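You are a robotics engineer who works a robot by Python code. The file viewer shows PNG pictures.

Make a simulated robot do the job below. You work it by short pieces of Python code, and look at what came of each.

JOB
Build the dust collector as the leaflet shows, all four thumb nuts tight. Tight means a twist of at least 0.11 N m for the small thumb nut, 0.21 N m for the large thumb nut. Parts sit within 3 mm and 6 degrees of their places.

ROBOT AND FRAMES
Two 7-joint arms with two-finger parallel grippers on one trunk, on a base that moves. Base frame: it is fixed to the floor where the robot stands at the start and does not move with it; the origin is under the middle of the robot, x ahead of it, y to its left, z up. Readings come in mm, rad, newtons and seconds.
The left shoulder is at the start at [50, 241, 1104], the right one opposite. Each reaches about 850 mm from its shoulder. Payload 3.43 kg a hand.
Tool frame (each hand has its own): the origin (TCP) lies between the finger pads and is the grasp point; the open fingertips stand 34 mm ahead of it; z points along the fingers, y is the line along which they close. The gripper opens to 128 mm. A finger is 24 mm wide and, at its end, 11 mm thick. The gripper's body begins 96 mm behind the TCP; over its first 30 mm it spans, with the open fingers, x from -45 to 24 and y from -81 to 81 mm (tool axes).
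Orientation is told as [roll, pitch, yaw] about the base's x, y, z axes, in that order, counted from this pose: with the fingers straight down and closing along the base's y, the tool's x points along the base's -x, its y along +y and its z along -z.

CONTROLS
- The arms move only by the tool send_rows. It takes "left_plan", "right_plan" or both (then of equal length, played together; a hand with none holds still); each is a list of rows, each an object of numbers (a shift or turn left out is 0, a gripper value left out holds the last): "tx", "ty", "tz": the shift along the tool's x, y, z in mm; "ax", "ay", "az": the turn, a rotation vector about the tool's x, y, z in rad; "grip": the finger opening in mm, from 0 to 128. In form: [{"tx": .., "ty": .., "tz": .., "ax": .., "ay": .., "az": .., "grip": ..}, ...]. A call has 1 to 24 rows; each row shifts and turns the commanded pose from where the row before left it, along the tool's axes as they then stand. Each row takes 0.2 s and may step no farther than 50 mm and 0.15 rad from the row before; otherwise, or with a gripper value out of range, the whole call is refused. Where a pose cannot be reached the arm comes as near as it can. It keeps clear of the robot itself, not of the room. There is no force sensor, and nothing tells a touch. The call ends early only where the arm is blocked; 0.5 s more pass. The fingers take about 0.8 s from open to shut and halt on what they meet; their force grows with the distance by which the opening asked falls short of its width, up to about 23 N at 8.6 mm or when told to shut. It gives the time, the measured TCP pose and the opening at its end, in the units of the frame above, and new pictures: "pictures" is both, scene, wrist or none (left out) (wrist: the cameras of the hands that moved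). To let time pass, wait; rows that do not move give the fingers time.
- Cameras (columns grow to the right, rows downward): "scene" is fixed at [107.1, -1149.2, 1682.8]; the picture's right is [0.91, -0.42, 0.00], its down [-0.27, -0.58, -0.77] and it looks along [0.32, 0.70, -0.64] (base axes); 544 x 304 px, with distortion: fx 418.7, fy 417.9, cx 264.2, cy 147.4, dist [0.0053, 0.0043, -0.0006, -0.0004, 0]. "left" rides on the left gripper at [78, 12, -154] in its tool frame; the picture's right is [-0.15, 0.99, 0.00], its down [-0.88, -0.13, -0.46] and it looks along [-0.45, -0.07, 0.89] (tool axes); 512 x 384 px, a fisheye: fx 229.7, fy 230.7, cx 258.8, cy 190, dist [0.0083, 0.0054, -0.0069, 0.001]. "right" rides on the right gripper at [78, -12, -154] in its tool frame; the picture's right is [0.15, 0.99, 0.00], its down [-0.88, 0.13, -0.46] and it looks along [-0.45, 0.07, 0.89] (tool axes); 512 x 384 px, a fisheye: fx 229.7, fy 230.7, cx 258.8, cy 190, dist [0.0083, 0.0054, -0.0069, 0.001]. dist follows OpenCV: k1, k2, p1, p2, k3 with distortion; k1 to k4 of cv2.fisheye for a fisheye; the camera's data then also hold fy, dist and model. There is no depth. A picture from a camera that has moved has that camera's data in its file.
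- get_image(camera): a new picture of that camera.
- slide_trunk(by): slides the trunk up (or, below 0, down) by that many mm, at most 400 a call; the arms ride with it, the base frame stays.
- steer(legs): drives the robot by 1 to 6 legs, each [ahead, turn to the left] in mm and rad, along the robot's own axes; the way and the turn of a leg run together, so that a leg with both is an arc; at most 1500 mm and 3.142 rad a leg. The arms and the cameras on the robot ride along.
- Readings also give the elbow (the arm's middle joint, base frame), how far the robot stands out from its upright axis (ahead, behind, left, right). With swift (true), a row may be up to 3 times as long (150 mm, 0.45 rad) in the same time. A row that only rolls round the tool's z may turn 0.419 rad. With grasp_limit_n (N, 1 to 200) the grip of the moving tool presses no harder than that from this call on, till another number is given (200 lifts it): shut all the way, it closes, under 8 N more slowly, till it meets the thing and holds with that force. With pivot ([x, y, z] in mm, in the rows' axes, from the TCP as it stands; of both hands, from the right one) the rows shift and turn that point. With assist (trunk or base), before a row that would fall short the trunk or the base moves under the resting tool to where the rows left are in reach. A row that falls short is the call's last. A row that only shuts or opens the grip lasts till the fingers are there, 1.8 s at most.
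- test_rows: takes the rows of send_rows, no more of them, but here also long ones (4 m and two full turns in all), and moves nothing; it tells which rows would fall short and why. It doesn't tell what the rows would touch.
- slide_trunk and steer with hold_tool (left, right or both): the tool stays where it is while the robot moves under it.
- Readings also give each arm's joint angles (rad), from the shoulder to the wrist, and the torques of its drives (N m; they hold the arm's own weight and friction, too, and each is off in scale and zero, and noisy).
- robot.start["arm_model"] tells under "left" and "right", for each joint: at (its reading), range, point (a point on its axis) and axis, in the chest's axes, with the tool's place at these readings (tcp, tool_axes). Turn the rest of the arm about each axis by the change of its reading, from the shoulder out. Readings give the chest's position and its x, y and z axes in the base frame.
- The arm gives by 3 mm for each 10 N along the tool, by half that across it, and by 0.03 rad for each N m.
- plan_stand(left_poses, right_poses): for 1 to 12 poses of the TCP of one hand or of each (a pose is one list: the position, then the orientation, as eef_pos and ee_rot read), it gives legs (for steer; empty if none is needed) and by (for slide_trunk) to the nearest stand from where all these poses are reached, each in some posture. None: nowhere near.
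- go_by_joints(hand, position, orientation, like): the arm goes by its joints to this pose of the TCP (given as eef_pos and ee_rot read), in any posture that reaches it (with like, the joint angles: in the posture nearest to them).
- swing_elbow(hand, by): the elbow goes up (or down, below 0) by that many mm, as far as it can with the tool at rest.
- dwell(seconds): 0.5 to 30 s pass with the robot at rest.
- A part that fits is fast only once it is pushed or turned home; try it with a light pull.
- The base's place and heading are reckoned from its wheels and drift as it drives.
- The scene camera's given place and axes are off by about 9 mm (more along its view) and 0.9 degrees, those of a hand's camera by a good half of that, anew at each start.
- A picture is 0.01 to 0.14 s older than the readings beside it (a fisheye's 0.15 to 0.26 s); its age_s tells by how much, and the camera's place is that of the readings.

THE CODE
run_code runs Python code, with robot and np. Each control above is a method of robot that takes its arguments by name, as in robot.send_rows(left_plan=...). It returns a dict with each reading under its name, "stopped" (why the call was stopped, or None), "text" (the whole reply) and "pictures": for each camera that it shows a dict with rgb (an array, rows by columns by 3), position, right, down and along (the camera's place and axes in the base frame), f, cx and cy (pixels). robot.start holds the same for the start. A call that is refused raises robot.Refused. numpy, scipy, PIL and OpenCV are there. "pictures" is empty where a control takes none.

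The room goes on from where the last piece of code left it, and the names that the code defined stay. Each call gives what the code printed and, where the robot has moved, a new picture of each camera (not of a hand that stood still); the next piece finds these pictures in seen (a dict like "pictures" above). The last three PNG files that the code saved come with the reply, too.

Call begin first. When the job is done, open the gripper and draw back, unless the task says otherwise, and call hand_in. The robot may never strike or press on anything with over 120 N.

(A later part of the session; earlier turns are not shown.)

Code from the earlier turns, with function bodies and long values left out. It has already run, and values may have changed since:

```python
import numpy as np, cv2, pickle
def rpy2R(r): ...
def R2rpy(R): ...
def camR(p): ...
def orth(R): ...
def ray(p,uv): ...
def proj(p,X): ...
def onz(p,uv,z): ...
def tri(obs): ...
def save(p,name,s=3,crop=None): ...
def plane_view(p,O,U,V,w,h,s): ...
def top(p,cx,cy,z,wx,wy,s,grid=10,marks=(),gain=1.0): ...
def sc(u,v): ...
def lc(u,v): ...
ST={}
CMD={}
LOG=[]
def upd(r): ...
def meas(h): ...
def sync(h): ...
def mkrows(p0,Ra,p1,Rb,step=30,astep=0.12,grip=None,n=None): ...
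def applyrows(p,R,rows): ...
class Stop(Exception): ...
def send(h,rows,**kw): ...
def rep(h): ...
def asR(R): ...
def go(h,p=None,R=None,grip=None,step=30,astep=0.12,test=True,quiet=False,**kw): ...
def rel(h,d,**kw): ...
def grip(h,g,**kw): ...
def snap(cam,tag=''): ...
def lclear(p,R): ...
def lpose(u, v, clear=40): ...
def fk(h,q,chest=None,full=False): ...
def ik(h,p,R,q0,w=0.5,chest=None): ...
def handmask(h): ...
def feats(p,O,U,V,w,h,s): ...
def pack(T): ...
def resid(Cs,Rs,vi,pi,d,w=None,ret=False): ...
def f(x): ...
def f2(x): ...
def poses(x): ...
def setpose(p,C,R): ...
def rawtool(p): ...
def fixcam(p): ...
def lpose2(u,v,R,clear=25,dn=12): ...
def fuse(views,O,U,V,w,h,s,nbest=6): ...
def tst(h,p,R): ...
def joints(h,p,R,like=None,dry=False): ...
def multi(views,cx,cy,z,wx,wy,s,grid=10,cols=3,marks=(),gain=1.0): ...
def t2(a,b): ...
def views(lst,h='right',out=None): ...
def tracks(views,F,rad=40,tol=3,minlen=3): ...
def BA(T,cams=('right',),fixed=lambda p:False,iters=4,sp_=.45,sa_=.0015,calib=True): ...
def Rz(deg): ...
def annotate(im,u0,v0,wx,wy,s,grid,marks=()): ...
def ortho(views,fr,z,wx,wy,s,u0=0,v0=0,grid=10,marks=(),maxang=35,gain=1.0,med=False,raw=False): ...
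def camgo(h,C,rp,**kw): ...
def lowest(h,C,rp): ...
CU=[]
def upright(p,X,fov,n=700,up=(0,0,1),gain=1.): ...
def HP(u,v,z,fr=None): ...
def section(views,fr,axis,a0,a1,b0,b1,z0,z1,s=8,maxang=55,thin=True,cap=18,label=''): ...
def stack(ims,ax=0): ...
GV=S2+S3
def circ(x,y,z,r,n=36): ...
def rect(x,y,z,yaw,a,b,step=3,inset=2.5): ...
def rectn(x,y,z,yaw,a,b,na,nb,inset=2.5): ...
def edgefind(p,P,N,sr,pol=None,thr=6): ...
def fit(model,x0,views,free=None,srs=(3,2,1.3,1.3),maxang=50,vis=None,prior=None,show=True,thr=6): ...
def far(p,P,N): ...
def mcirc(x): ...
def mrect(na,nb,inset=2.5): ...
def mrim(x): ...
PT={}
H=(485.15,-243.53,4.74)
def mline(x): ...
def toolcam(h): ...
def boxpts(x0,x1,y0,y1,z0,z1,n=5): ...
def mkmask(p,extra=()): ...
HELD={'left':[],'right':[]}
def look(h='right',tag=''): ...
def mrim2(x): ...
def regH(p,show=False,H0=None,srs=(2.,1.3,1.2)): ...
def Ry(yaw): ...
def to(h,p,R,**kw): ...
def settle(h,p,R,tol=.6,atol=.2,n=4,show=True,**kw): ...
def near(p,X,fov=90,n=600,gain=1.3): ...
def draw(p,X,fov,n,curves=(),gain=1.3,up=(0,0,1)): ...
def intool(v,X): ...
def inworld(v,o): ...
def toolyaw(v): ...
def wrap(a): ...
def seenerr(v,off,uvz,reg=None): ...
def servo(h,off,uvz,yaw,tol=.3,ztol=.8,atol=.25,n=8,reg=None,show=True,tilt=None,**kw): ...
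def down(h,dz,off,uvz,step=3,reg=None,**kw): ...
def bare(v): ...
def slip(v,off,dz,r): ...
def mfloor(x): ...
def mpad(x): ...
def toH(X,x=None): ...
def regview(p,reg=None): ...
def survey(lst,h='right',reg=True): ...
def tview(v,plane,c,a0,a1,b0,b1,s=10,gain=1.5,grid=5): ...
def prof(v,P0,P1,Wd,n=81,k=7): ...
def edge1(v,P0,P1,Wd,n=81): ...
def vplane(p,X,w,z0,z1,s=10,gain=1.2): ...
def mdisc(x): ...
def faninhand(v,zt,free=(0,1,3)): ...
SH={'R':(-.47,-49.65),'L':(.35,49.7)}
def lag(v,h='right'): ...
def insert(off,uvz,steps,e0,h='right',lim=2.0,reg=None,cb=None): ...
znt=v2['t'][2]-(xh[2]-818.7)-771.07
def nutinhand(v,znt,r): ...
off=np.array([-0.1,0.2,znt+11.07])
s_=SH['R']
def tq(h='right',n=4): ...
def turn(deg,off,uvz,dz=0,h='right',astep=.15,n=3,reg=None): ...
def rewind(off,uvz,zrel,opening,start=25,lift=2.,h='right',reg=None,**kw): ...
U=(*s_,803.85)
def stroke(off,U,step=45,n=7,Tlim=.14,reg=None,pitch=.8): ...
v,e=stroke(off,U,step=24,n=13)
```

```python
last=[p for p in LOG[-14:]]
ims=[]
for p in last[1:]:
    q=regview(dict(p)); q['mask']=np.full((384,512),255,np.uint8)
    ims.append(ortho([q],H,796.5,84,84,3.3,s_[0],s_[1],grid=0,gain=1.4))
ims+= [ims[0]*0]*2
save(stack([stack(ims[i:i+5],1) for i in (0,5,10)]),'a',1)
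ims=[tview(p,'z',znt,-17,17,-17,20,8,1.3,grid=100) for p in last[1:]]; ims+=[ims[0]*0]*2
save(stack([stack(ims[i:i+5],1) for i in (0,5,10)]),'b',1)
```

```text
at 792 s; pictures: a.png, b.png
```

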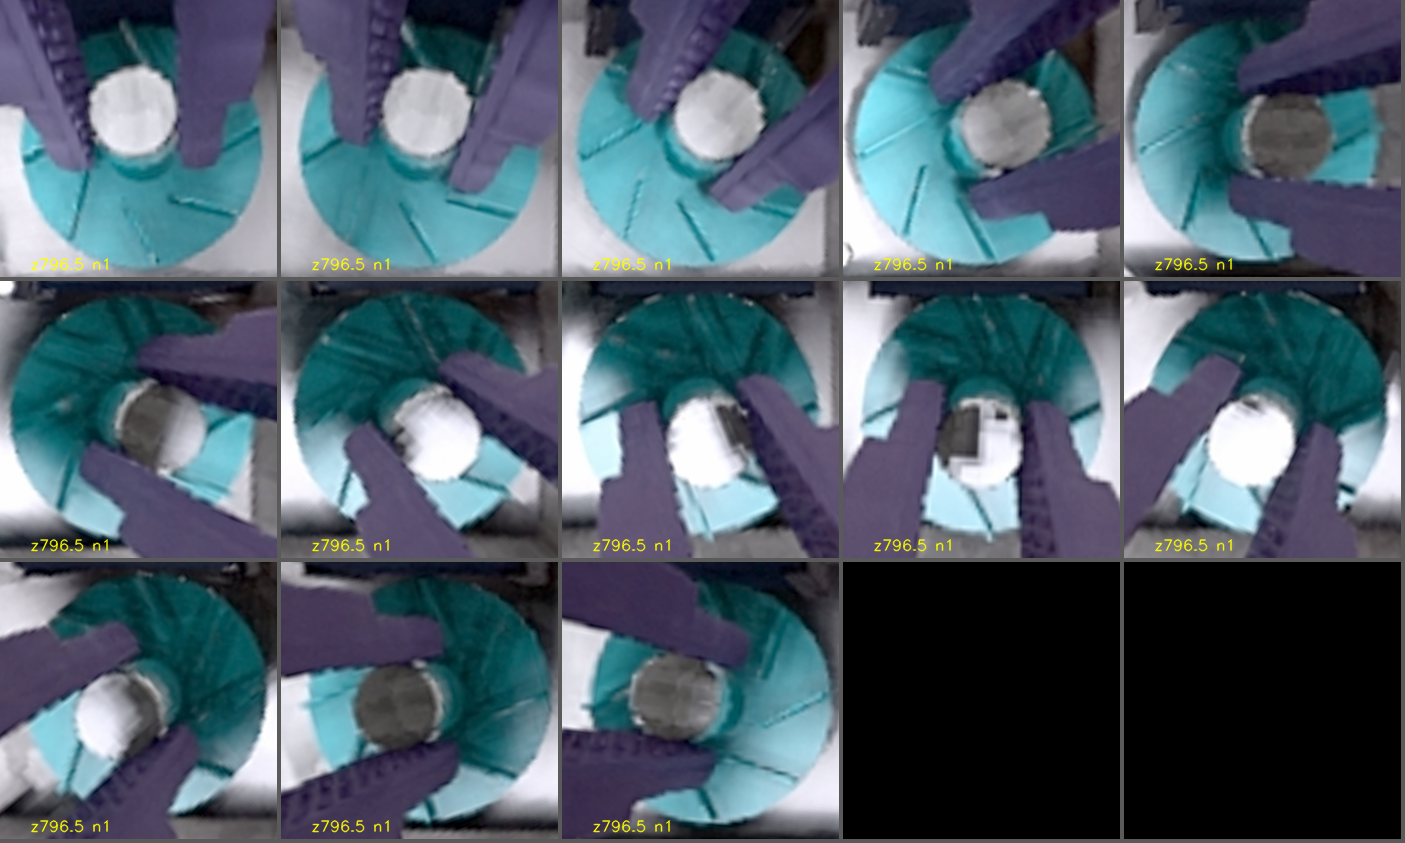

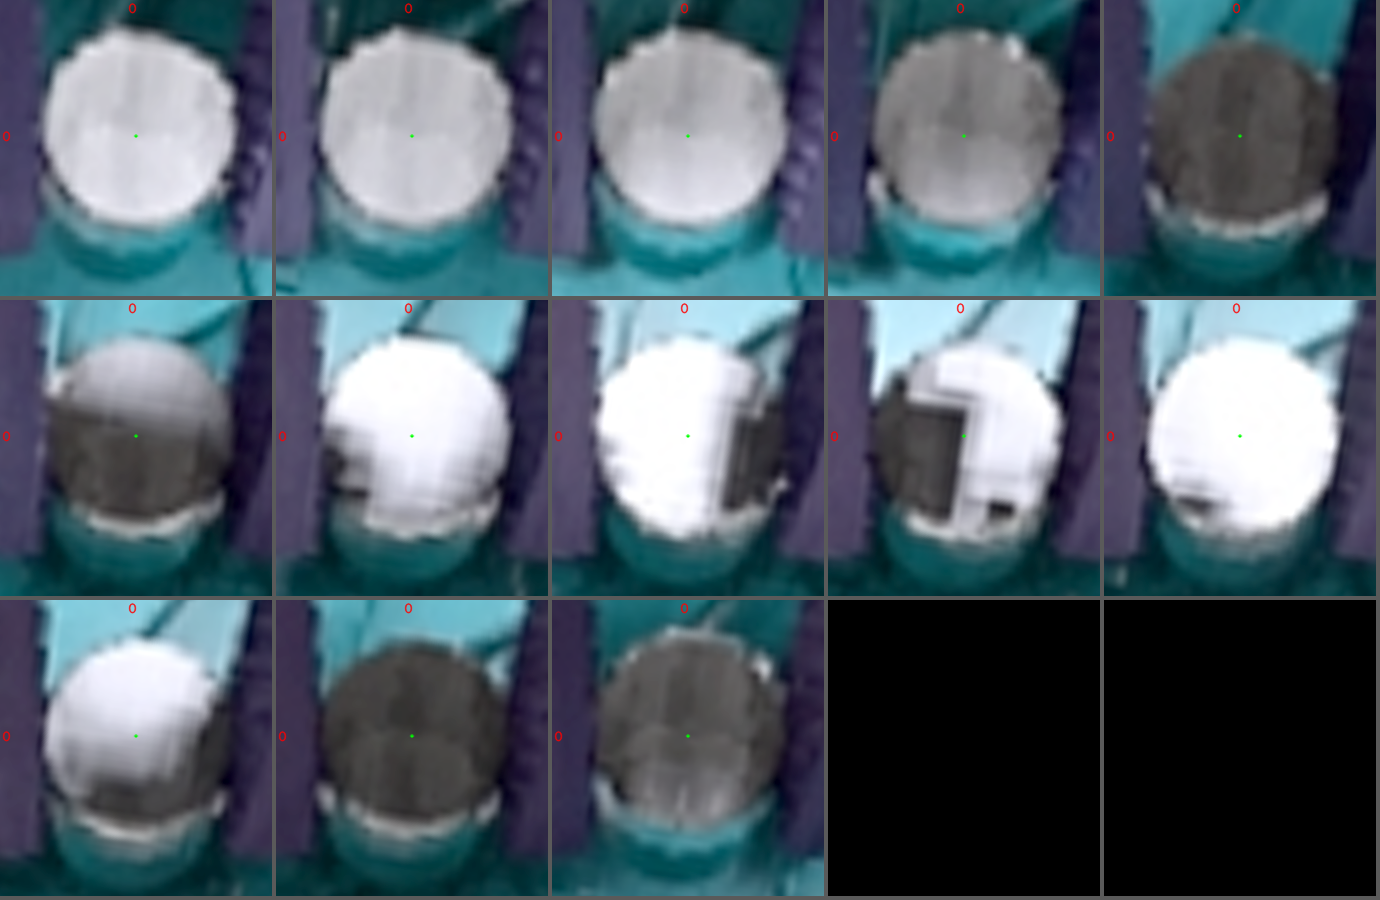

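```python
v=rewind(off,U,-.3,34,lift=.8)
def twist(deg,n,off,h='right',astep=.15):
    out=[]
    for i in range(n):
        p0,Ra=CMD[h]; Rn=Rz(-deg)@Ra; go(h,p0+Ra@off-Rn@off,Rn,astep=astep,quiet=True,test=False)
        out.append((ST[h+'_joint torques'][6],ST[h+'_opening']))
    print('T7',[a for a,b in out]); print('open',[b for a,b in out]); return out
twist(8,14,off); twist(23,4,off,astep=.41)
v=look(); print(seenerr(v,off,U))
```

```text
regrip: part [ 0.06 -0.19 -0.72] open 23.4 j7 -2.78 T7 (np.float64(0.05499999999999999), np.float64(0.018027756377319945))
T7 [0.19, 0.29, 0.29, 0.23, 0.17, 0.11, 0.24, 0.28, 0.24, 0.25, 0.17, 0.16, 0.13, 0.27]
open [23.3, 23.4, 23.9, 24.2, 24.1, 23.5, 23.2, 23.6, 23.8, 24.1, 24.1, 23.6, 23.3, 23.7]
T7 [0.15, 0.29, 0.12, 0.31]
open [24.1, 23.7, 24.1, 23.5]
(array([-0.64,  0.29, -0.21]), array([ 484.85, -244.18,  819.12,    4.78,    0.  ]))
at 820 s; pictures: scene, right
```

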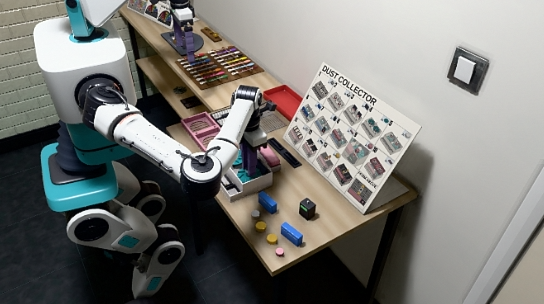

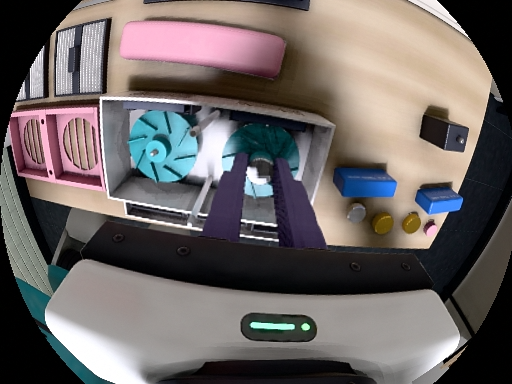

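```python
grip('right',36); HELD['right']=[]
rel('right',[0,0,15],step=8,quiet=True); rel('right',[0,0,45],quiet=True)
m=PT['nS2']; R=Ry(-85)
to('right',[m[0],m[1],885],R,grip=38)
v=settle('right',[m[0],m[1],830],R,tol=1,n=2)
v=settle('right',[m[0],m[1],796.3],R,step=10,tol=.7,atol=.25,n=5)
xh=regH(v,True); c=fit(mcirc,m,[v],free=[0,1,3]); o0=intool(v,c[:3]); print(o0)
save(draw(v,m[:3],70,600,[circ(*m)[0]],gain=1),'a',1)
```

```text
settle 1 err [0.55 0.1  0.31] [-0.23 -0.2   0.06] bias [ 0.07 -2.61  2.23] [-0.02 -0.05  0.04]
settle 0 err [-0.34  0.09 -0.29] [-0.16 -0.18  0.04] bias [ 0.07 -2.61  2.23] [-0.02 -0.05  0.04]
fit [ 485.11 -243.9   819.08    4.75    0.  ] views 1 pts 103 med 0.07
fit [ 445.86 -430.94  770.99   12.18] views 1 pts 36 med 0.25
[-1.07  0.05 25.02]
at 829 s; pictures: scene, right, a.png
```

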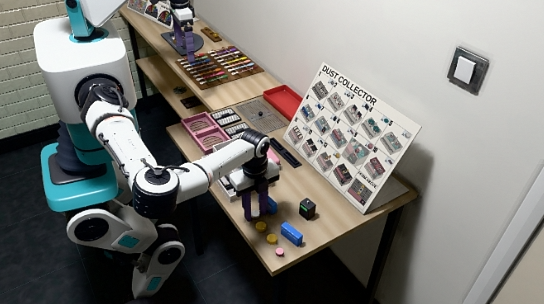

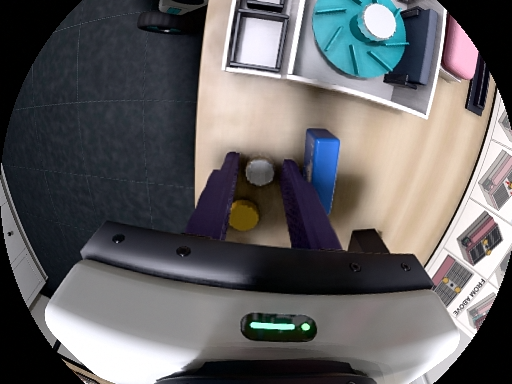

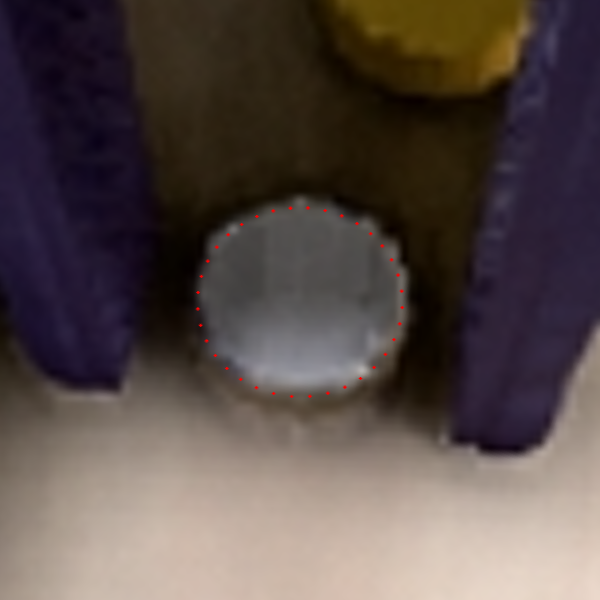

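```python
grip('right',0); v2=look(); print(ST['right_opening'])
znt=v2['t'][2]-(xh[2]-818.7)-771.0; print(znt); nutinhand(v2,znt,12.3)
rel('right',[0,0,15],step=5,quiet=True); rel('right',[0,0,90],quiet=True)
s_=SH['L']; U=(*s_,803.9)
to('right',[470,-340,905],Ry(-40)); to('right',HP(*s_,866)+[0,0,36],Ry(5)); v3=look(); o=nutinhand(v3,znt,12.3); print(ST['right_joint angles'])
off=np.array([o[0]+.4,0.2,znt+11.07]); HELD['right']=[np.vstack([circ(0,0,z,14)[0] for z in(23,37)])]
v=servo('right',off,(*s_,826),30,tol=.7,n=4)
v=servo('right',off,(*s_,815.5),30,step=6,tol=.4); print(ST['right_joint angles'])
v=insert(off,U,(2,1.5,1.5,1.5,1.5,1.5,1.5,1.5),seenerr(v,off,U)[0][2],lim=1.5)
save(np.hstack([tview(q,'z',znt,-30,30,-22,35,10,1.3) for q in (v3,v)]),'a',1)
```

```text
24.0
24.50236743473795
nut [-0.57  0.45 24.5 ] 11.91
nut [-0.62  0.43 24.5 ] 11.87
[1.429, 0.841, -1.295, 2.047, -1.578, 1.763, -2.032]
servo 0 err [-0.07  0.61 -0.49] [-0.15 -0.19  0.  ] H [-0.91  0.31  0.12 -0.07] bias [ 0.07 -2.61  2.23]
servo 6 err [ 0.08  0.18 -0.47] [ 0.12  0.16 -0.06] H [-0.52  0.48 -0.11 -0.06] bias [ 0.08 -2.28  2.23]
[1.335, 0.852, -1.356, 2.046, -1.689, 1.674, -2.574]
down 2.0: part-target [0.04 0.28 9.05] lag [ 0.47 -0.31 -0.99] H [ 0.28 -0.52 -0.44 -0.05] open 24.0
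down 1.5: part-target [0.02 0.22 8.01] lag [ 0.39  0.36 -0.33] H [ 0.17  0.19 -0.24 -0.06] open 24.0
down 1.5: part-target [-0.01  0.28  5.87] lag [ 0.23  0.16 -0.83] H [ 0.12 -0.09 -0.1  -0.01] open 24.0
down 1.5: part-target [0.01 0.25 4.83] lag [-0.16  0.28 -0.8 ] H [-0.28  0.09 -0.53  0.01] open 24.0
down 1.5: part-target [0.   0.25 2.94] lag [-0.35  0.19 -0.91] H [-0.54 -0.02 -0.26 -0.08] open 24.0
down 1.5: part-target [0.09 0.43 2.62] lag [-0.28  0.35  0.15] H [-0.43 -0.1  -0.37 -0.02] open 24.0
down 1.5: part-target [0.09 0.46 2.5 ] lag [-0.39  0.38  1.59] H [-0.55 -0.12 -0.31 -0.05] open 24.0
contact: behind by 2.37 at 2.5
at 852 s; pictures: scene, right, a.png
```

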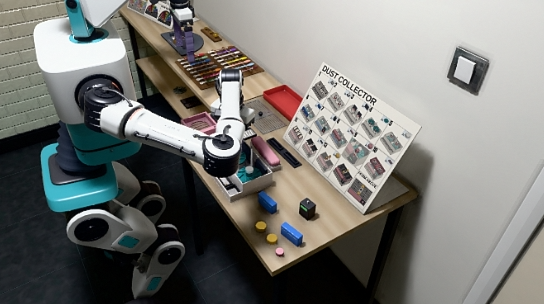

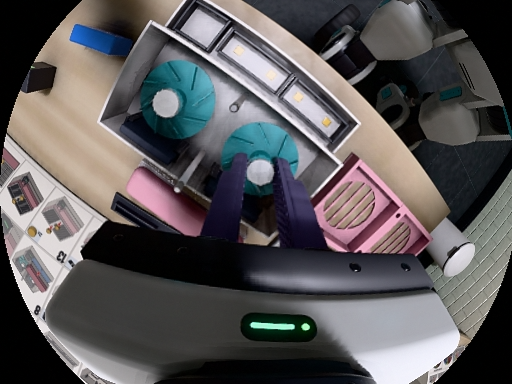

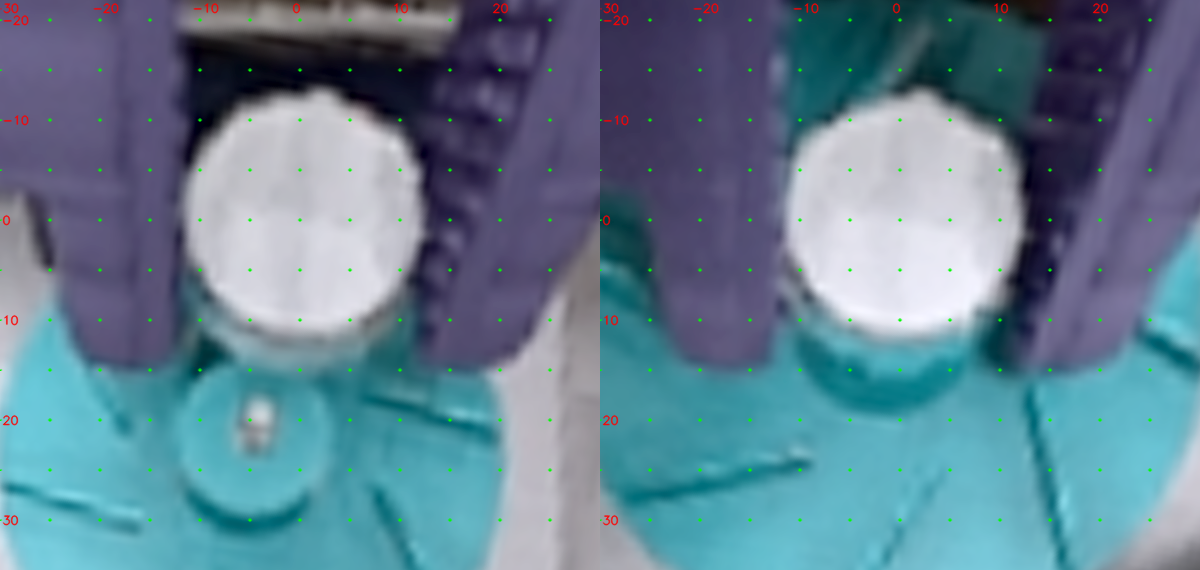

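```python
v,e=stroke(off,U,step=52)
v=rewind(off,U,1.8,34,start=35); rel('right',[0,0,-.8],quiet=True,test=False)
v,e=stroke(off,U,step=53)
v=rewind(off,U,1.1,34,start=35,lift=1.2); rel('right',[0,0,-.8],quiet=True,test=False)
v,e=stroke(off,U,step=53)
```

```text
yaw -17 part [0.08 0.41 2.3 ] lag [0.2  0.57 2.02] alag [-0.26  0.05  0.12] T7 0.09 0.040 H [ 0.09 -0.    0.21 -0.  ] open 24.0 j7 -1.672
yaw -69 part [-0.11  0.04  1.98] lag [ 0.05 -0.02  1.67] alag [ 0.01 -0.    0.2 ] T7 0.12 0.073 H [ 0.1  -0.06  0.07 -0.07] open 24.0 j7 -0.771
yaw -121 part [-0.48  0.21  1.73] lag [ 0.12 -0.6   2.12] alag [0.24 0.13 0.14] T7 0.09 0.057 H [ 0.44 -0.66  0.64 -0.1 ] open 24.0 j7 0.129
yaw -173 part [-0.6   0.27  1.91] lag [-0.06 -0.75  2.27] alag [ 0.24 -0.03  0.07] T7 0.11 0.060 H [ 0.48 -0.88  0.5  -0.09] open 24.0 j7 1.031
yaw 135 part [-0.32  0.35  1.91] lag [-0.38  0.14  1.77] alag [ 0.06 -0.13  0.12] T7 0.09 0.067 H [-0.04 -0.19 -0.11 -0.08] open 24.0 j7 1.939
yaw 83 part [-0.2   0.64  1.52] lag [0.48 0.26 2.7 ] alag [0.13 0.03 0.03] T7 0.10 0.050 H [ 0.55 -0.3   1.09 -0.14] open 24.0 j7 2.836
regrip: part [-0.17 -0.03  2.01] open 23.9 j7 -2.672 T7 (np.float64(0.0475), np.float64(0.01299038105676658))
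yaw -13 part [-0.4   0.04  1.59] lag [-0.4   0.39  0.78] alag [ 0.19  0.05 -0.14] T7 0.08 0.087 H [-0.09  0.46  0.07 -0.06] open 23.9 j7 -1.742
yaw -66 part [-0.33 -0.24  1.43] lag [ 0.13 -0.74  1.08] alag [ 0.03  0.14 -0.07] T7 0.10 0.037 H [ 0.27 -0.49  0.41 -0.12] open 23.9 j7 -0.82
yaw -119 part [-0.97 -0.2   1.38] lag [-1.36 -0.3   0.77] alag [0.16 0.29 0.22] T7 0.05 0.003 H [-0.62  0.    0.04 -0.07] open 23.9 j7 0.099
yaw -172 part [-1.11  0.12  1.61] lag [-0.99 -0.18  0.84] alag [0.32 0.07 0.08] T7 0.06 0.023 H [ 0.01 -0.11 -0.24 -0.08] open 23.9 j7 1.021
yaw 135 part [-0.53  0.25  1.41] lag [-0.85 -0.15  0.76] alag [0.18 0.16 0.25] T7 0.09 0.027 H [-0.46 -0.28 -0.24 -0.04] open 23.9 j7 1.932
yaw 82 part [-0.27  0.52  0.96] lag [-0.18  0.74  1.39] alag [0.23 0.1  0.2 ] T7 0.09 0.020 H [-0.18  0.36  0.72 -0.24] open 23.9 j7 2.843
regrip: part [0.3  0.31 1.17] open 24.0 j7 -2.669 T7 (np.float64(0.0425), np.float64(0.010897247358851683))
yaw -14 part [-0.03  0.44  0.84] lag [-0.11  0.77  0.8 ] alag [-0.14  0.2  -0.31] T7 0.09 0.057 H [-0.23  0.23  0.14 -0.02] open 24.0 j7 -1.733
yaw -66 part [-0.34  0.11  0.57] lag [0.56 0.84 0.5 ] alag [ 0.26  0.4  -0.01] T7 0.05 0.023 H [ 0.69  0.89 -0.01  0.04] open 24.0 j7 -0.82
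yaw -119 part [-0.79 -0.01  0.58] lag [-0.15  0.14  0.47] alag [0.26 0.15 0.03] T7 0.05 0.050 H [ 0.45  0.3  -0.16 -0.11] open 24.0 j7 0.098
yaw -172 part [-0.04  0.18  0.59] lag [-0.12 -0.61  1.42] alag [ 0.29  0.18 -0.14] T7 0.09 0.020 H [-0.26 -0.61  0.66 -0.08] open 23.9 j7 1.016
yaw 135 part [-0.24  0.61  0.4 ] lag [0.54 0.13 0.97] alag [ 0.11 -0.04  0.2 ] T7 0.08 0.017 H [ 0.79 -0.41  0.27 -0.02] open 23.9 j7 1.936
yaw 82 part [-0.14  0.95  0.06] lag [ 0.34 -0.26  1.68] alag [ 0.   -0.1   0.19] T7 0.03 0.023 H [ 0.38 -1.22  1.21 -0.18] open 23.9 j7 2.847
at 956 s; pictures: scene, right
```

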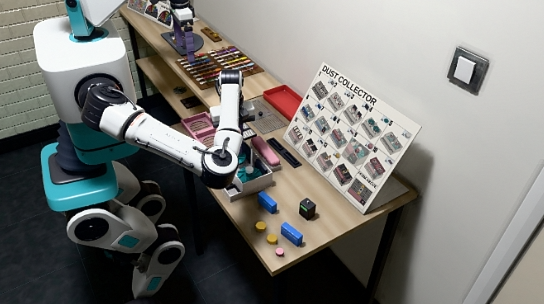

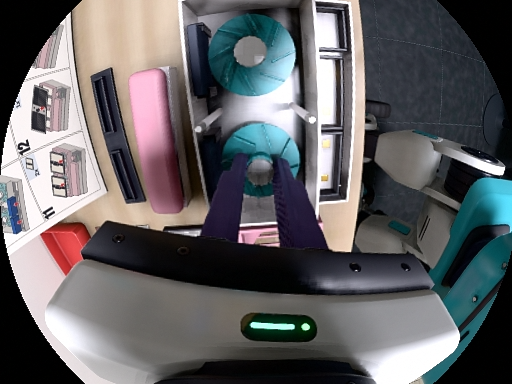

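```python
v=rewind(off,U,0,34,start=35,lift=1.); rel('right',[0,0,-.3],quiet=True,test=False)
o=twist(12,25,off,astep=.21)
v=look(); print(seenerr(v,off,U),ST['right_joint angles'])
```

```text
regrip: part [-0.01  0.39  0.03] open 24.0 j7 -2.667 T7 (np.float64(0.060000000000000005), np.float64(0.022360679774997897))
T7 [0.09, 0.09, 0.13, 0.12, 0.14, 0.15, 0.15, 0.15, 0.18, 0.14, 0.18, 0.19, 0.25, 0.24, 0.19, 0.09, 0.23, 0.27, 0.29, 0.26, 0.22, 0.07, 0.18, 0.3, 0.22]
open [24.0, 24.0, 24.0, 24.0, 24.0, 24.0, 24.0, 24.0, 24.0, 24.0, 24.0, 24.0, 24.0, 24.0, 24.1, 23.5, 23.3, 23.2, 23.3, 23.7, 24.0, 23.6, 23.3, 23.7, 24.0]
(array([ 0.09,  0.75, -0.37]), array([ 484.38, -244.05,  818.36,    4.66,    0.  ])) [1.107, 0.799, -1.122, 2.04, -1.813, 1.808, 2.539]
at 989 s; pictures: scene, right
```

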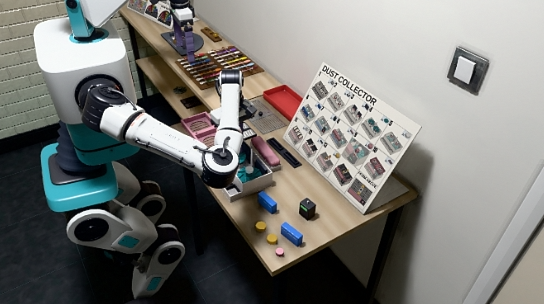

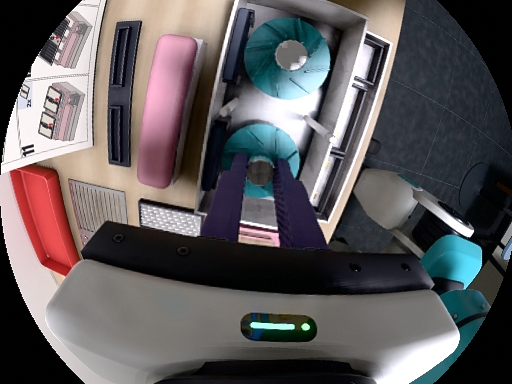

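```python
v=rewind(off,U,-.3,34,start=35,lift=.5)
o=twist(8,14,off,astep=.21)
grip('right',36); HELD['right']=[]
rel('right',[0,0,15],step=8,quiet=True); rel('right',[0,0,45],quiet=True); grip('right',100)
W=survey([([485,-200,895],[0,0,-85]),([485,-300,895],[0,0,-85]),([430,-290,895],[0,0,-85]),([540,-290,895],[0,0,-85]),([490,-380,895],[0,0,-85]),([440,-240,895],[0,0,-175]),([400,-300,895],[0,0,-175]),([440,-240,895],[0,0,-85]),([480,-240,895],[0,0,0]),([440,-290,895],[0,0,0])])
for k in 'RL':
    c=fit(mcirc,[*HP(*SH[k],815),12],W); print(toH(c))
save(stack([ortho(W+GV+CU,H,z,56,216,6.4,-71,0,maxang=22,gain=1.8) for z in (767,779,782)]),'a',1)
save(stack([section(W+GV+CU,H,'u',-100,-45,-35,10,760,795,s=12,label='bat2'),section(W+GV+CU,H,'u',-100,-45,-90,-62,760,795,s=12,label='ctrl')],1),'b',1)
```

```text
regrip: part [-0.11  0.02  0.05] open 23.7 j7 -2.662 T7 (np.float64(0.045000000000000005), np.float64(0.011180339887498949))
T7 [0.13, 0.22, 0.29, 0.26, 0.26, 0.15, 0.12, 0.3, 0.29, 0.23, 0.23, 0.19, 0.16, 0.21]
open [23.4, 23.3, 23.3, 23.9, 24.2, 23.8, 23.4, 23.1, 23.6, 24.3, 24.3, 23.9, 23.3, 23.1]
mean housing shift [ 0.11 -0.32  0.13 -0.06]
fit [ 489.41 -293.4   815.27   12.07] views 10 pts 328 med 0.29
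[  0.12 -50.06 815.27]
fit [ 481.14 -193.62  815.23   11.87] views 8 pts 288 med 0.22
[  0.13  50.07 815.23]
at 1037 s; pictures: scene, right, a.png, b.png
```

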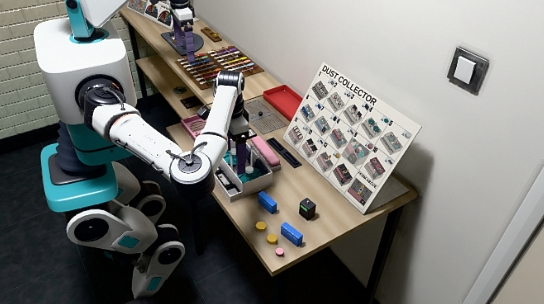

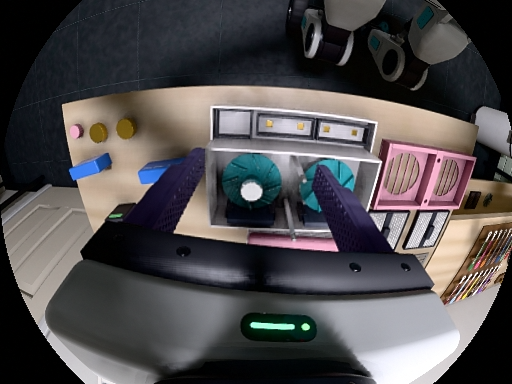

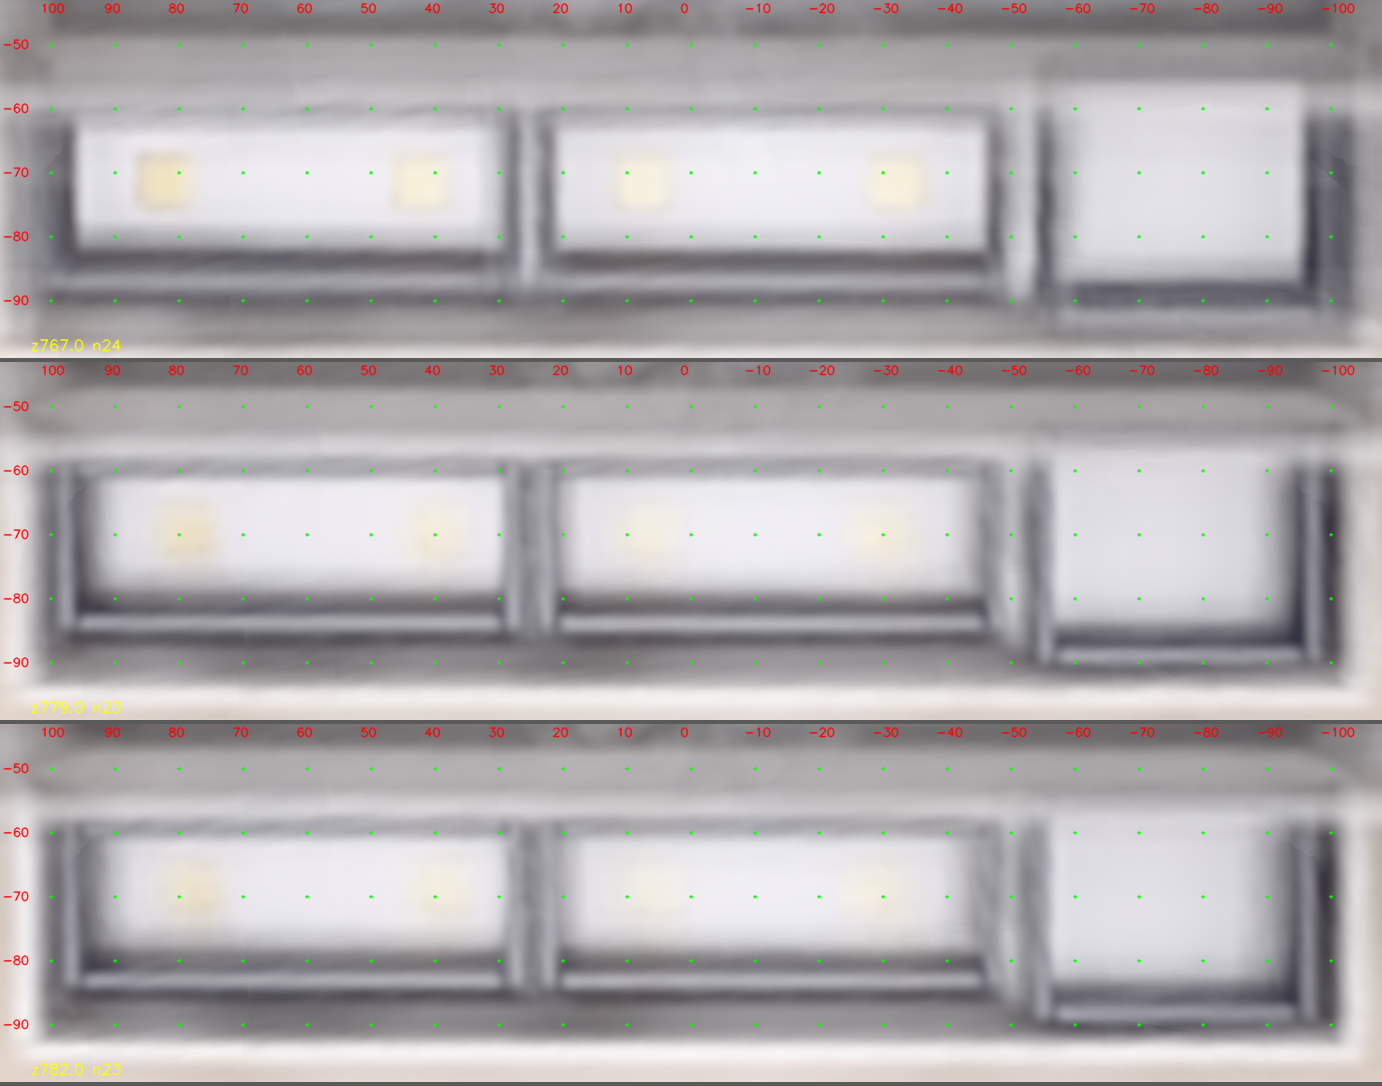

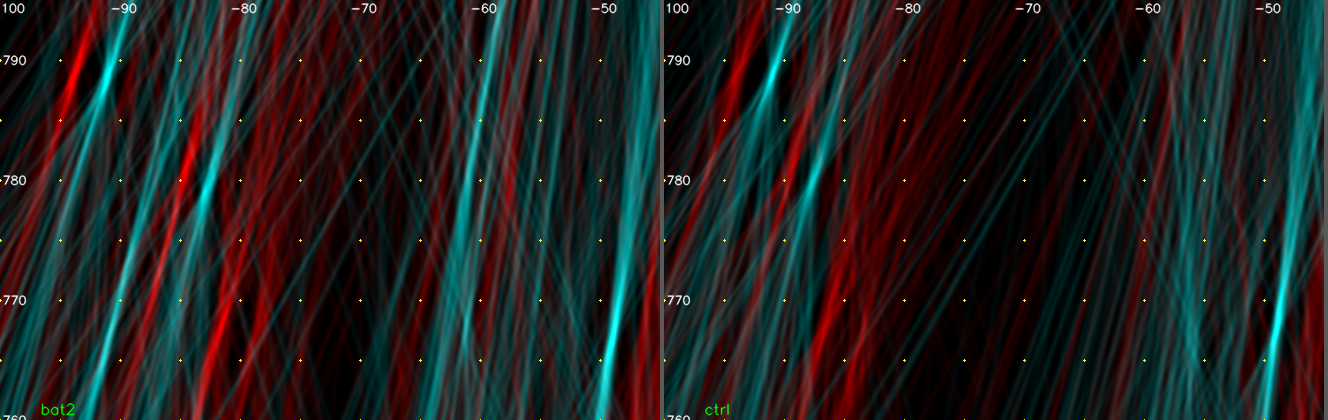

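```python
H=(485.2,-243.7,4.70)
to('right',[470,-350,910],Ry(-80)); m=PT['batA']; R=Ry(m[3]-180)
to('right',[m[0],m[1],900],R,grip=82)
v=settle('right',[m[0],m[1],850],R,tol=1,n=2)
v=settle('right',[m[0],m[1],820],R,step=10,tol=.7,atol=.25,n=5)
xh=regH(v,True)
save(draw(v,m[:3],110,900,[rectn(*m,4,18)[0]],gain=1),'a',1)
```

```text
settle 1 err [ 0.14 -0.41  0.48] [ 0.11 -0.03 -0.16] bias [-1.31 -3.88  4.26] [-0.01 -0.07 -0.16]
settle 2 err [ 0.59 -0.61  0.66] [-0.2   0.13  0.12] bias [-0.45 -2.94  4.92] [-0.02  0.09 -0.26]
fit [ 485.52 -244.65  819.12    4.75    0.  ] views 1 pts 205 med 0.11
at 1049 s; pictures: scene, right, a.png
```

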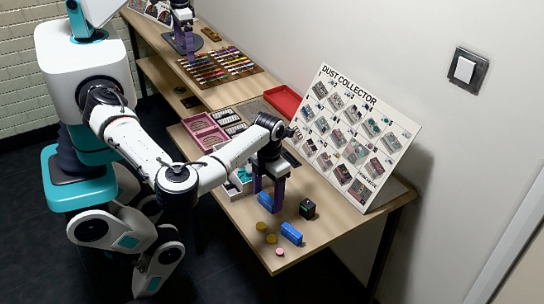

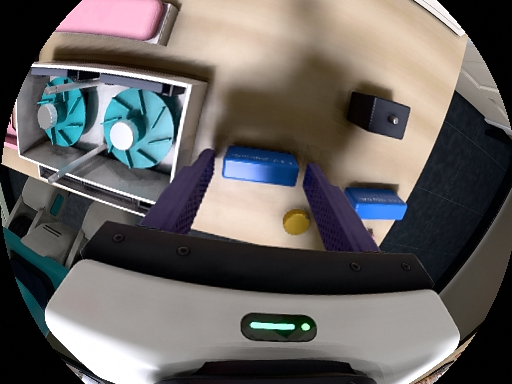

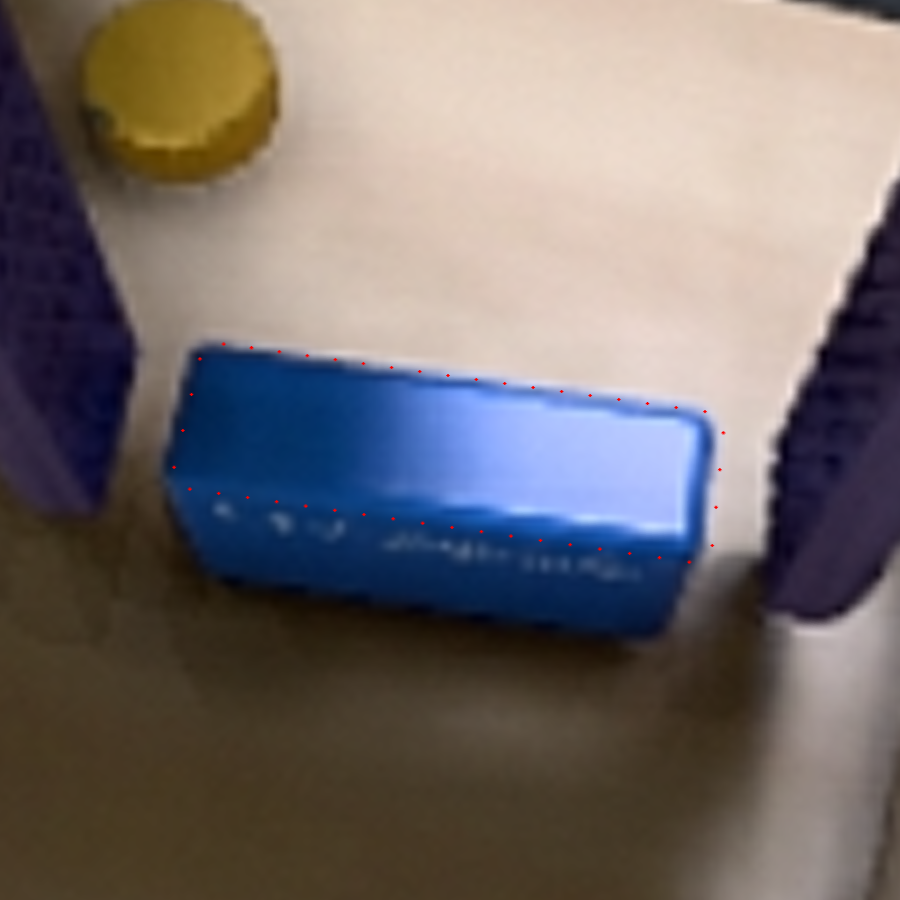

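```python
grip('right',0); v2=look(); print(ST['right_opening'])
zb=v2['t'][2]-(xh[2]-818.7)-760; print(zb)
def boxinhand(v,zb,hgt,a,b,show=True):
    """a along tool x, b along tool y; near bottom edge and far top edge"""
    w=b/2-10
    nb=[edge1(v,[a/2-3,y,zb],[a/2+3,y,zb],[0,4,0])[0] for y in(-w,0,w)]
    ft=[edge1(v,[-a/2-3,y,zb-hgt],[-a/2+3,y,zb-hgt],[0,4,0])[0] for y in(-w+2,0,w-2)]
    if show: print('near bottom',np.round(nb,2),'far top',np.round(ft,2))
    return np.array(nb),np.array(ft)
boxinhand(v2,zb,35.4,20,66)
rel('right',[0,0,15],step=5,quiet=True); rel('right',[0,0,50],quiet=True); v=look(); boxinhand(v,zb,35.4,20,66)
save(stack([tview(v,'z',zb,-45,45,-30,18,12,1.2),tview(v,'z',zb-35.4,-45,45,-16,28,12,1.2)]),'a',1)
```

```text
65.4
60.099348298929385
near bottom [8.99 9.3  9.12] far top [-8.09 -9.74 -9.75]
near bottom [8.97 9.35 9.17] far top [-8.1  -9.76 -9.75]
at 1053 s; pictures: scene, right, a.png
```

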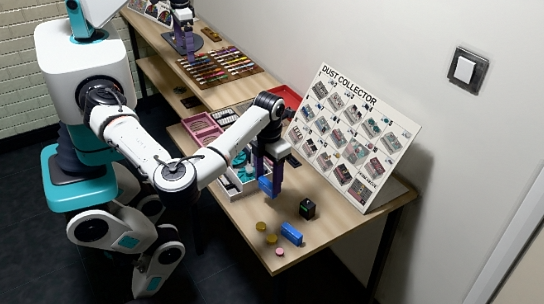

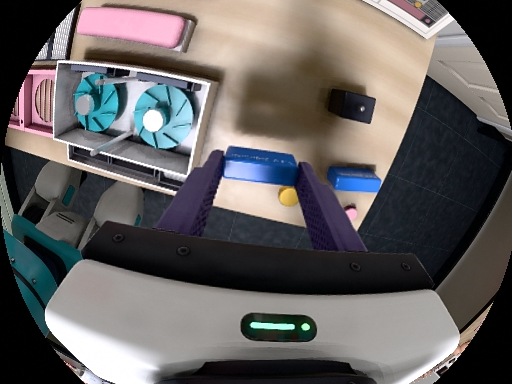

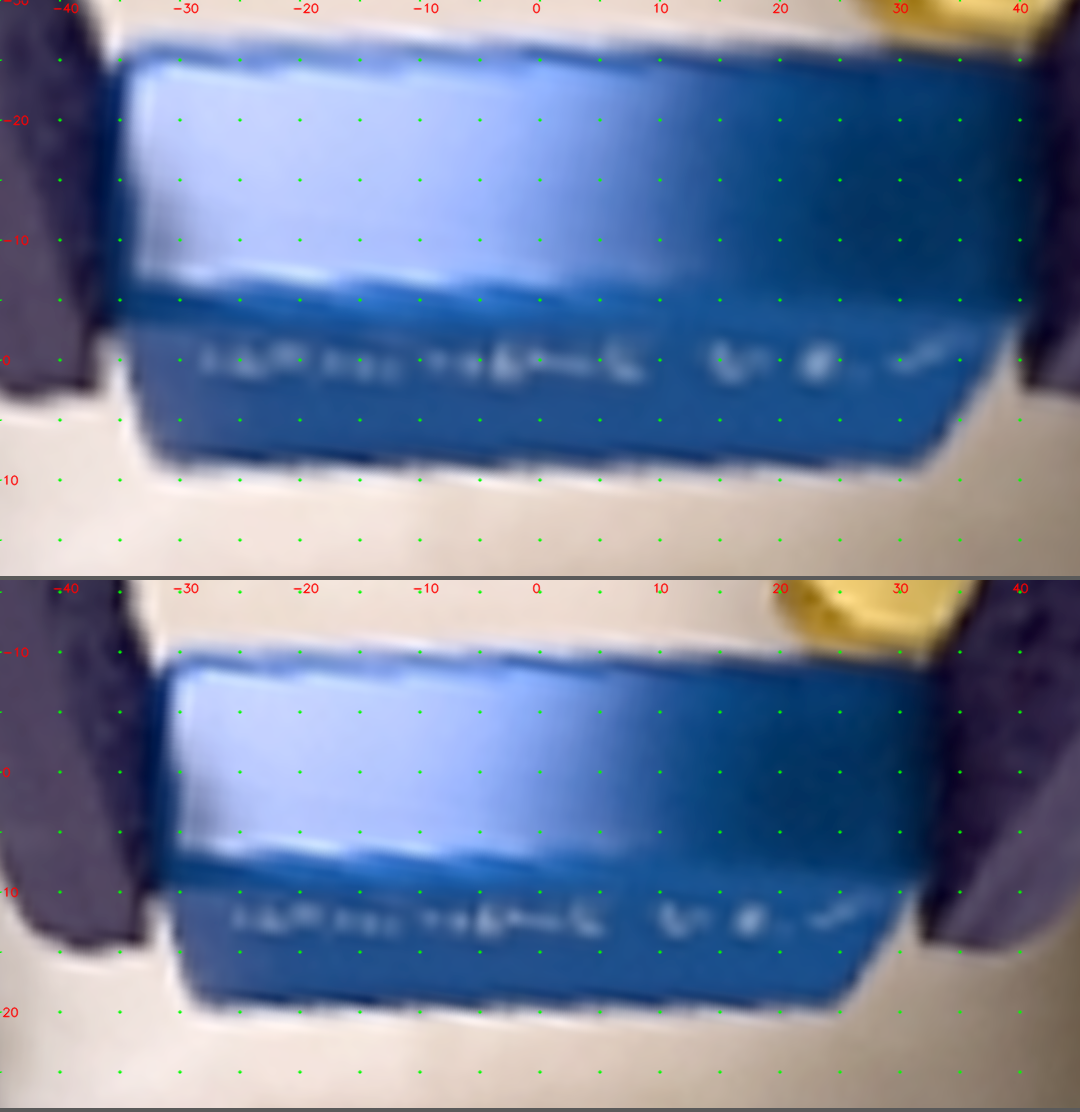

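```python
off=np.array([-0.1,0.15,zb]); HELD['right']=[boxpts(-12,12,-35,35,zb-38,zb+2)]
rel('right',[0,0,40],quiet=True)
B1=(-71.5,62.1)
to('right',HP(-72,-60,866)+[0,0,zb],Ry(H[2]-180)); to('right',HP(*B1,866)+[0,0,zb],Ry(H[2]-180)); print(ST['right_joint angles'])
v=servo('right',off,(*B1,805),-180,tol=.8,n=4)
v=servo('right',off,(*B1,783),-180,step=6,tol=.35,show=2)
U=(*B1,766.5)
v=insert(off,U,(2,2,2,2,3,3,2,2,2),seenerr(v,off,U)[0][2],lim=1.8); boxinhand(v,zb,35.4,20,66)
save(tview(v,'z',zb-35.4,-55,55,-25,35,10,1.2),'a',1)
```

```text
[1.464, 0.897, -1.232, 2.297, -1.45, 1.803, 1.318]
servo 0 err [ 0.76 -0.16  0.08] [ 0.14 -0.11  0.08] H [-0.06 -0.12  0.04 -0.01] bias [-0.45 -2.94  4.92]
   [ 0.63  0.   -0.28] [ 0.2  -0.03  0.08]
   [ 0.7  -0.   -0.45] [ 0.2  -0.06  0.09]
   [ 0.05 -0.1  -0.08] [-0.46 -0.28  0.08]
   [-0.24 -0.01 -0.33] [-0.22  0.2   0.1 ]
servo 3 err [-0.24 -0.01 -0.33] [-0.22  0.2   0.1 ] H [ 0.19 -0.36 -0.28 -0.02] bias [ 0.49 -3.08  4.56]
down 2.0: part-target [-0.24 -0.19 14.31] lag [ 0.34  0.63 -0.11] H [0.42 0.62 0.08 0.04] open 65.4
down 2.0: part-target [-0.04  0.05 12.22] lag [0.49 0.45 0.34] H [0.39 0.16 0.63 0.06] open 65.4
down 2.0: part-target [-0.19  0.33 11.11] lag [-0.19  0.19  0.67] H [-0.04 -0.14  0.06  0.04] open 65.4
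down 2.0: part-target [-0.14  0.37  9.68] lag [-0.32 -0.14  1.85] H [-0.22 -0.67  0.67  0.04] open 65.4
down 3.0: part-target [-0.14  0.45  5.98] lag [ 0.28 -0.87  1.04] H [ 0.49 -1.4   0.56 -0.  ] open 65.4
down 3.0: part-target [-0.12  0.44  4.58] lag [-0.26  0.8   2.11] H [-0.11  0.21  0.03 -0.02] open 65.4
contact: behind by 2.41 at 4.58
near bottom [ 8.22 10.52  8.06] far top [-11.33 -11.23 -11.2 ]
at 1069 s; pictures: scene, right, a.png
```

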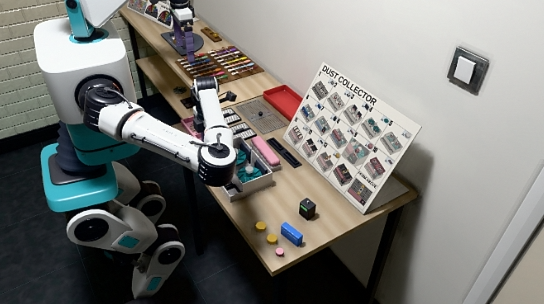

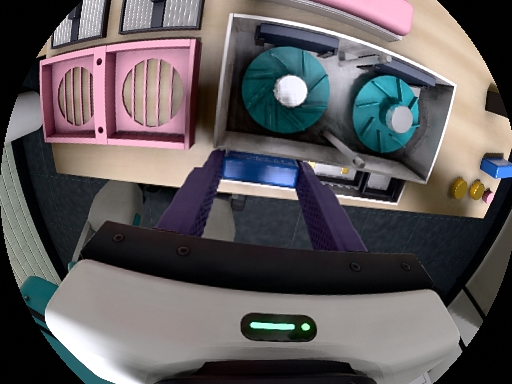

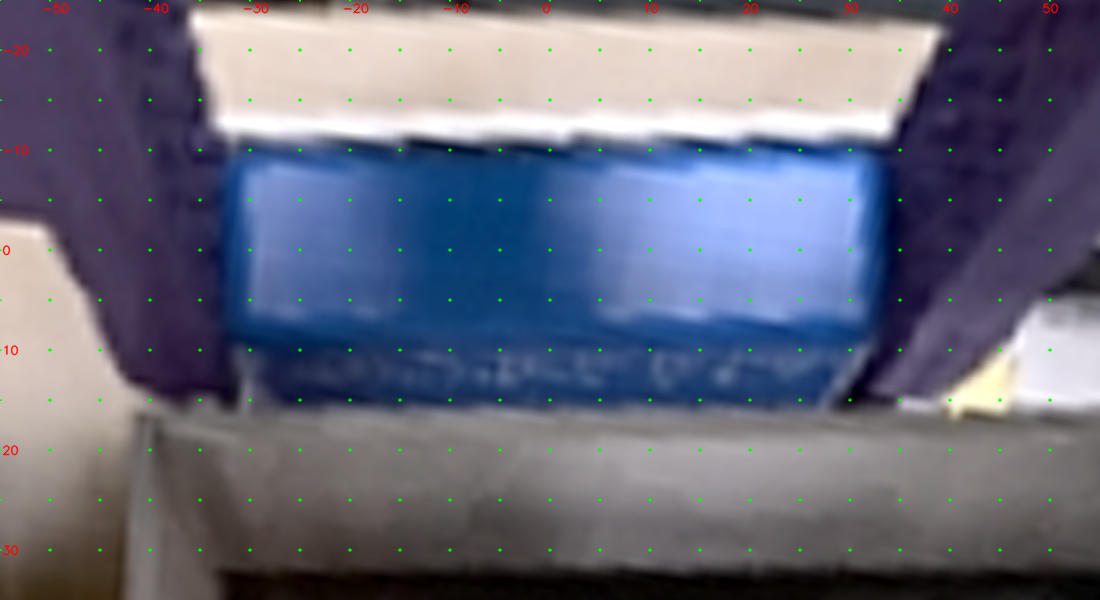

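```python
for i in range(4):
    v=down('right',2,off,U); print(ST['right_joint torques'], edge1(v,[4,-22,zb-35.4],[10,-22,zb-35.4],[0,4,0])[0])
save(tview(v,'z',zb-35.4,-55,55,-25,35,10,1.2),'a',1)
```

```text
down 2.0: part-target [-0.17  0.45  3.38] lag [-0.23  0.03  3.04] H [-0.01 -0.57  0.17 -0.02] open 65.4
[6.64, 1.52, 2.98, 0.43, -0.09, 0.04, 0.06] 9.839221747212008
down 2.0: part-target [-0.17  0.44  0.98] lag [-0.79  0.48  2.06] H [-0.62 -0.08 -0.42  0.02] open 65.4
[7.14, 1.03, 3.44, 0.52, -0.05, 0.11, 0.04] 9.81455826295696
down 2.0: part-target [-0.17  0.48 -0.41] lag [0.56 0.01 3.07] H [ 0.82 -0.66 -0.02  0.04] open 65.4
[6.92, 1.22, 2.78, 0.27, -0.12, 0.06, 0.06] 9.807481192523962
down 2.0: part-target [-0.16  0.45 -0.44] lag [0.45 0.03 5.06] H [ 0.78 -0.66 -0.    0.  ] open 65.4
[6.05, 1.44, 1.91, 0.03, -0.12, 0.39, 0.06] 9.815014934861379
at 1073 s; pictures: scene, right, a.png
```

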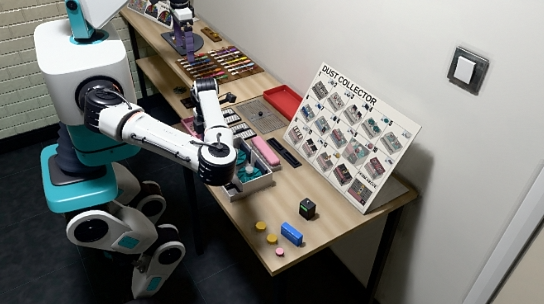

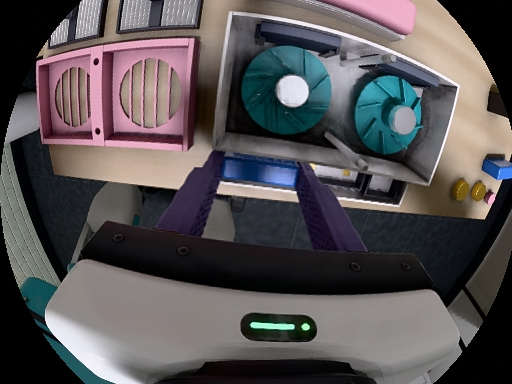

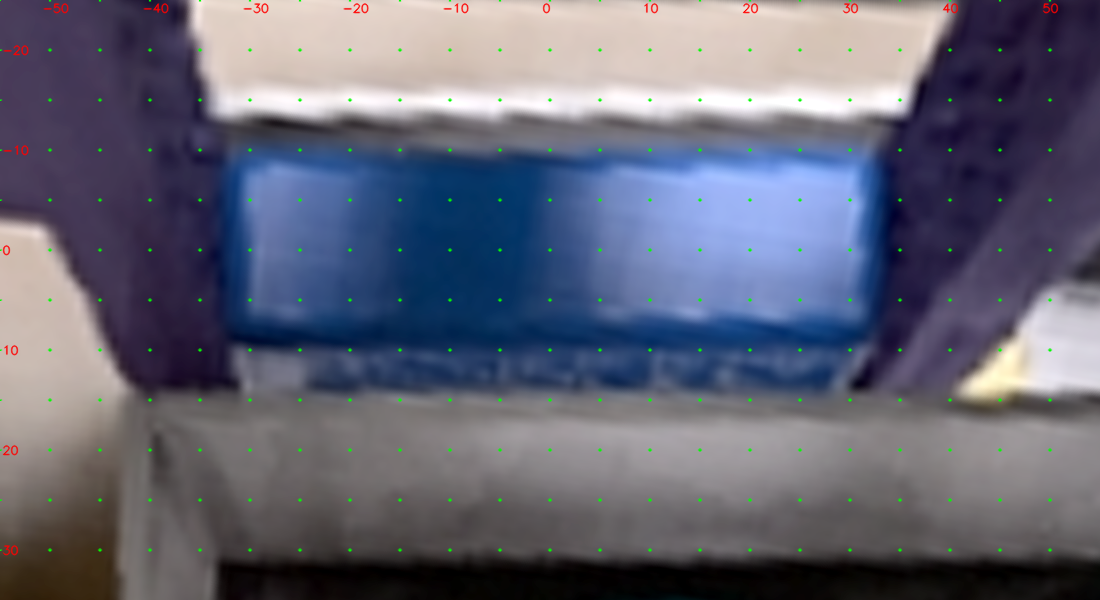

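```python
v=down('right',-5,off,U); v=down('right',-1.3,off,U); v=down('right',3,off,U); v=down('right',2,off,U)
rel('right',[0,0,3],quiet=True,test=False); grip('right',76); HELD['right']=[]
rel('right',[0,0,15],step=8,quiet=True); rel('right',[0,0,70],quiet=True)
m=PT['batB']; R=Ry(m[3]-180)
to('right',[m[0],m[1],905],R,grip=82)
v=settle('right',[m[0],m[1],860],R,tol=1,n=3)
v=settle('right',[m[0],m[1],822],R,step=10,tol=.7,atol=.25,n=5)
save(draw(v,m[:3],110,900,[rectn(*m,4,18)[0]],gain=1),'a',1)
```

```text
down -5.0: part-target [-0.19  0.43 -0.4 ] lag [0.53 0.03 0.1 ] H [ 0.78 -0.61 -0.    0.05] open 65.4
down -1.3: part-target [-0.19  0.48 -0.39] lag [ 0.63  0.03 -1.23] H [ 0.85 -0.64 -0.03  0.05] open 65.4
down 3.0: part-target [-0.17  0.47 -0.41] lag [0.63 0.03 1.77] H [ 0.84 -0.62 -0.01  0.06] open 65.4
down 2.0: part-target [-0.18  0.47 -0.4 ] lag [0.64 0.15 3.77] H [ 0.87 -0.54 -0.03  0.05] open 65.4
settle 2 err [-0.07 -0.43  0.66] [-0.05 -0.04 -0.23] bias [-1.39 -4.    4.64] [-0.06 -0.09 -0.23]
settle 3 err [-0.01  0.02 -0.12] [-0.03 -0.01 -0.2 ] bias [-1.62 -3.22  4.87] [-0.25 -0.17  0.05]
at 1090 s; pictures: scene, right, a.png
```

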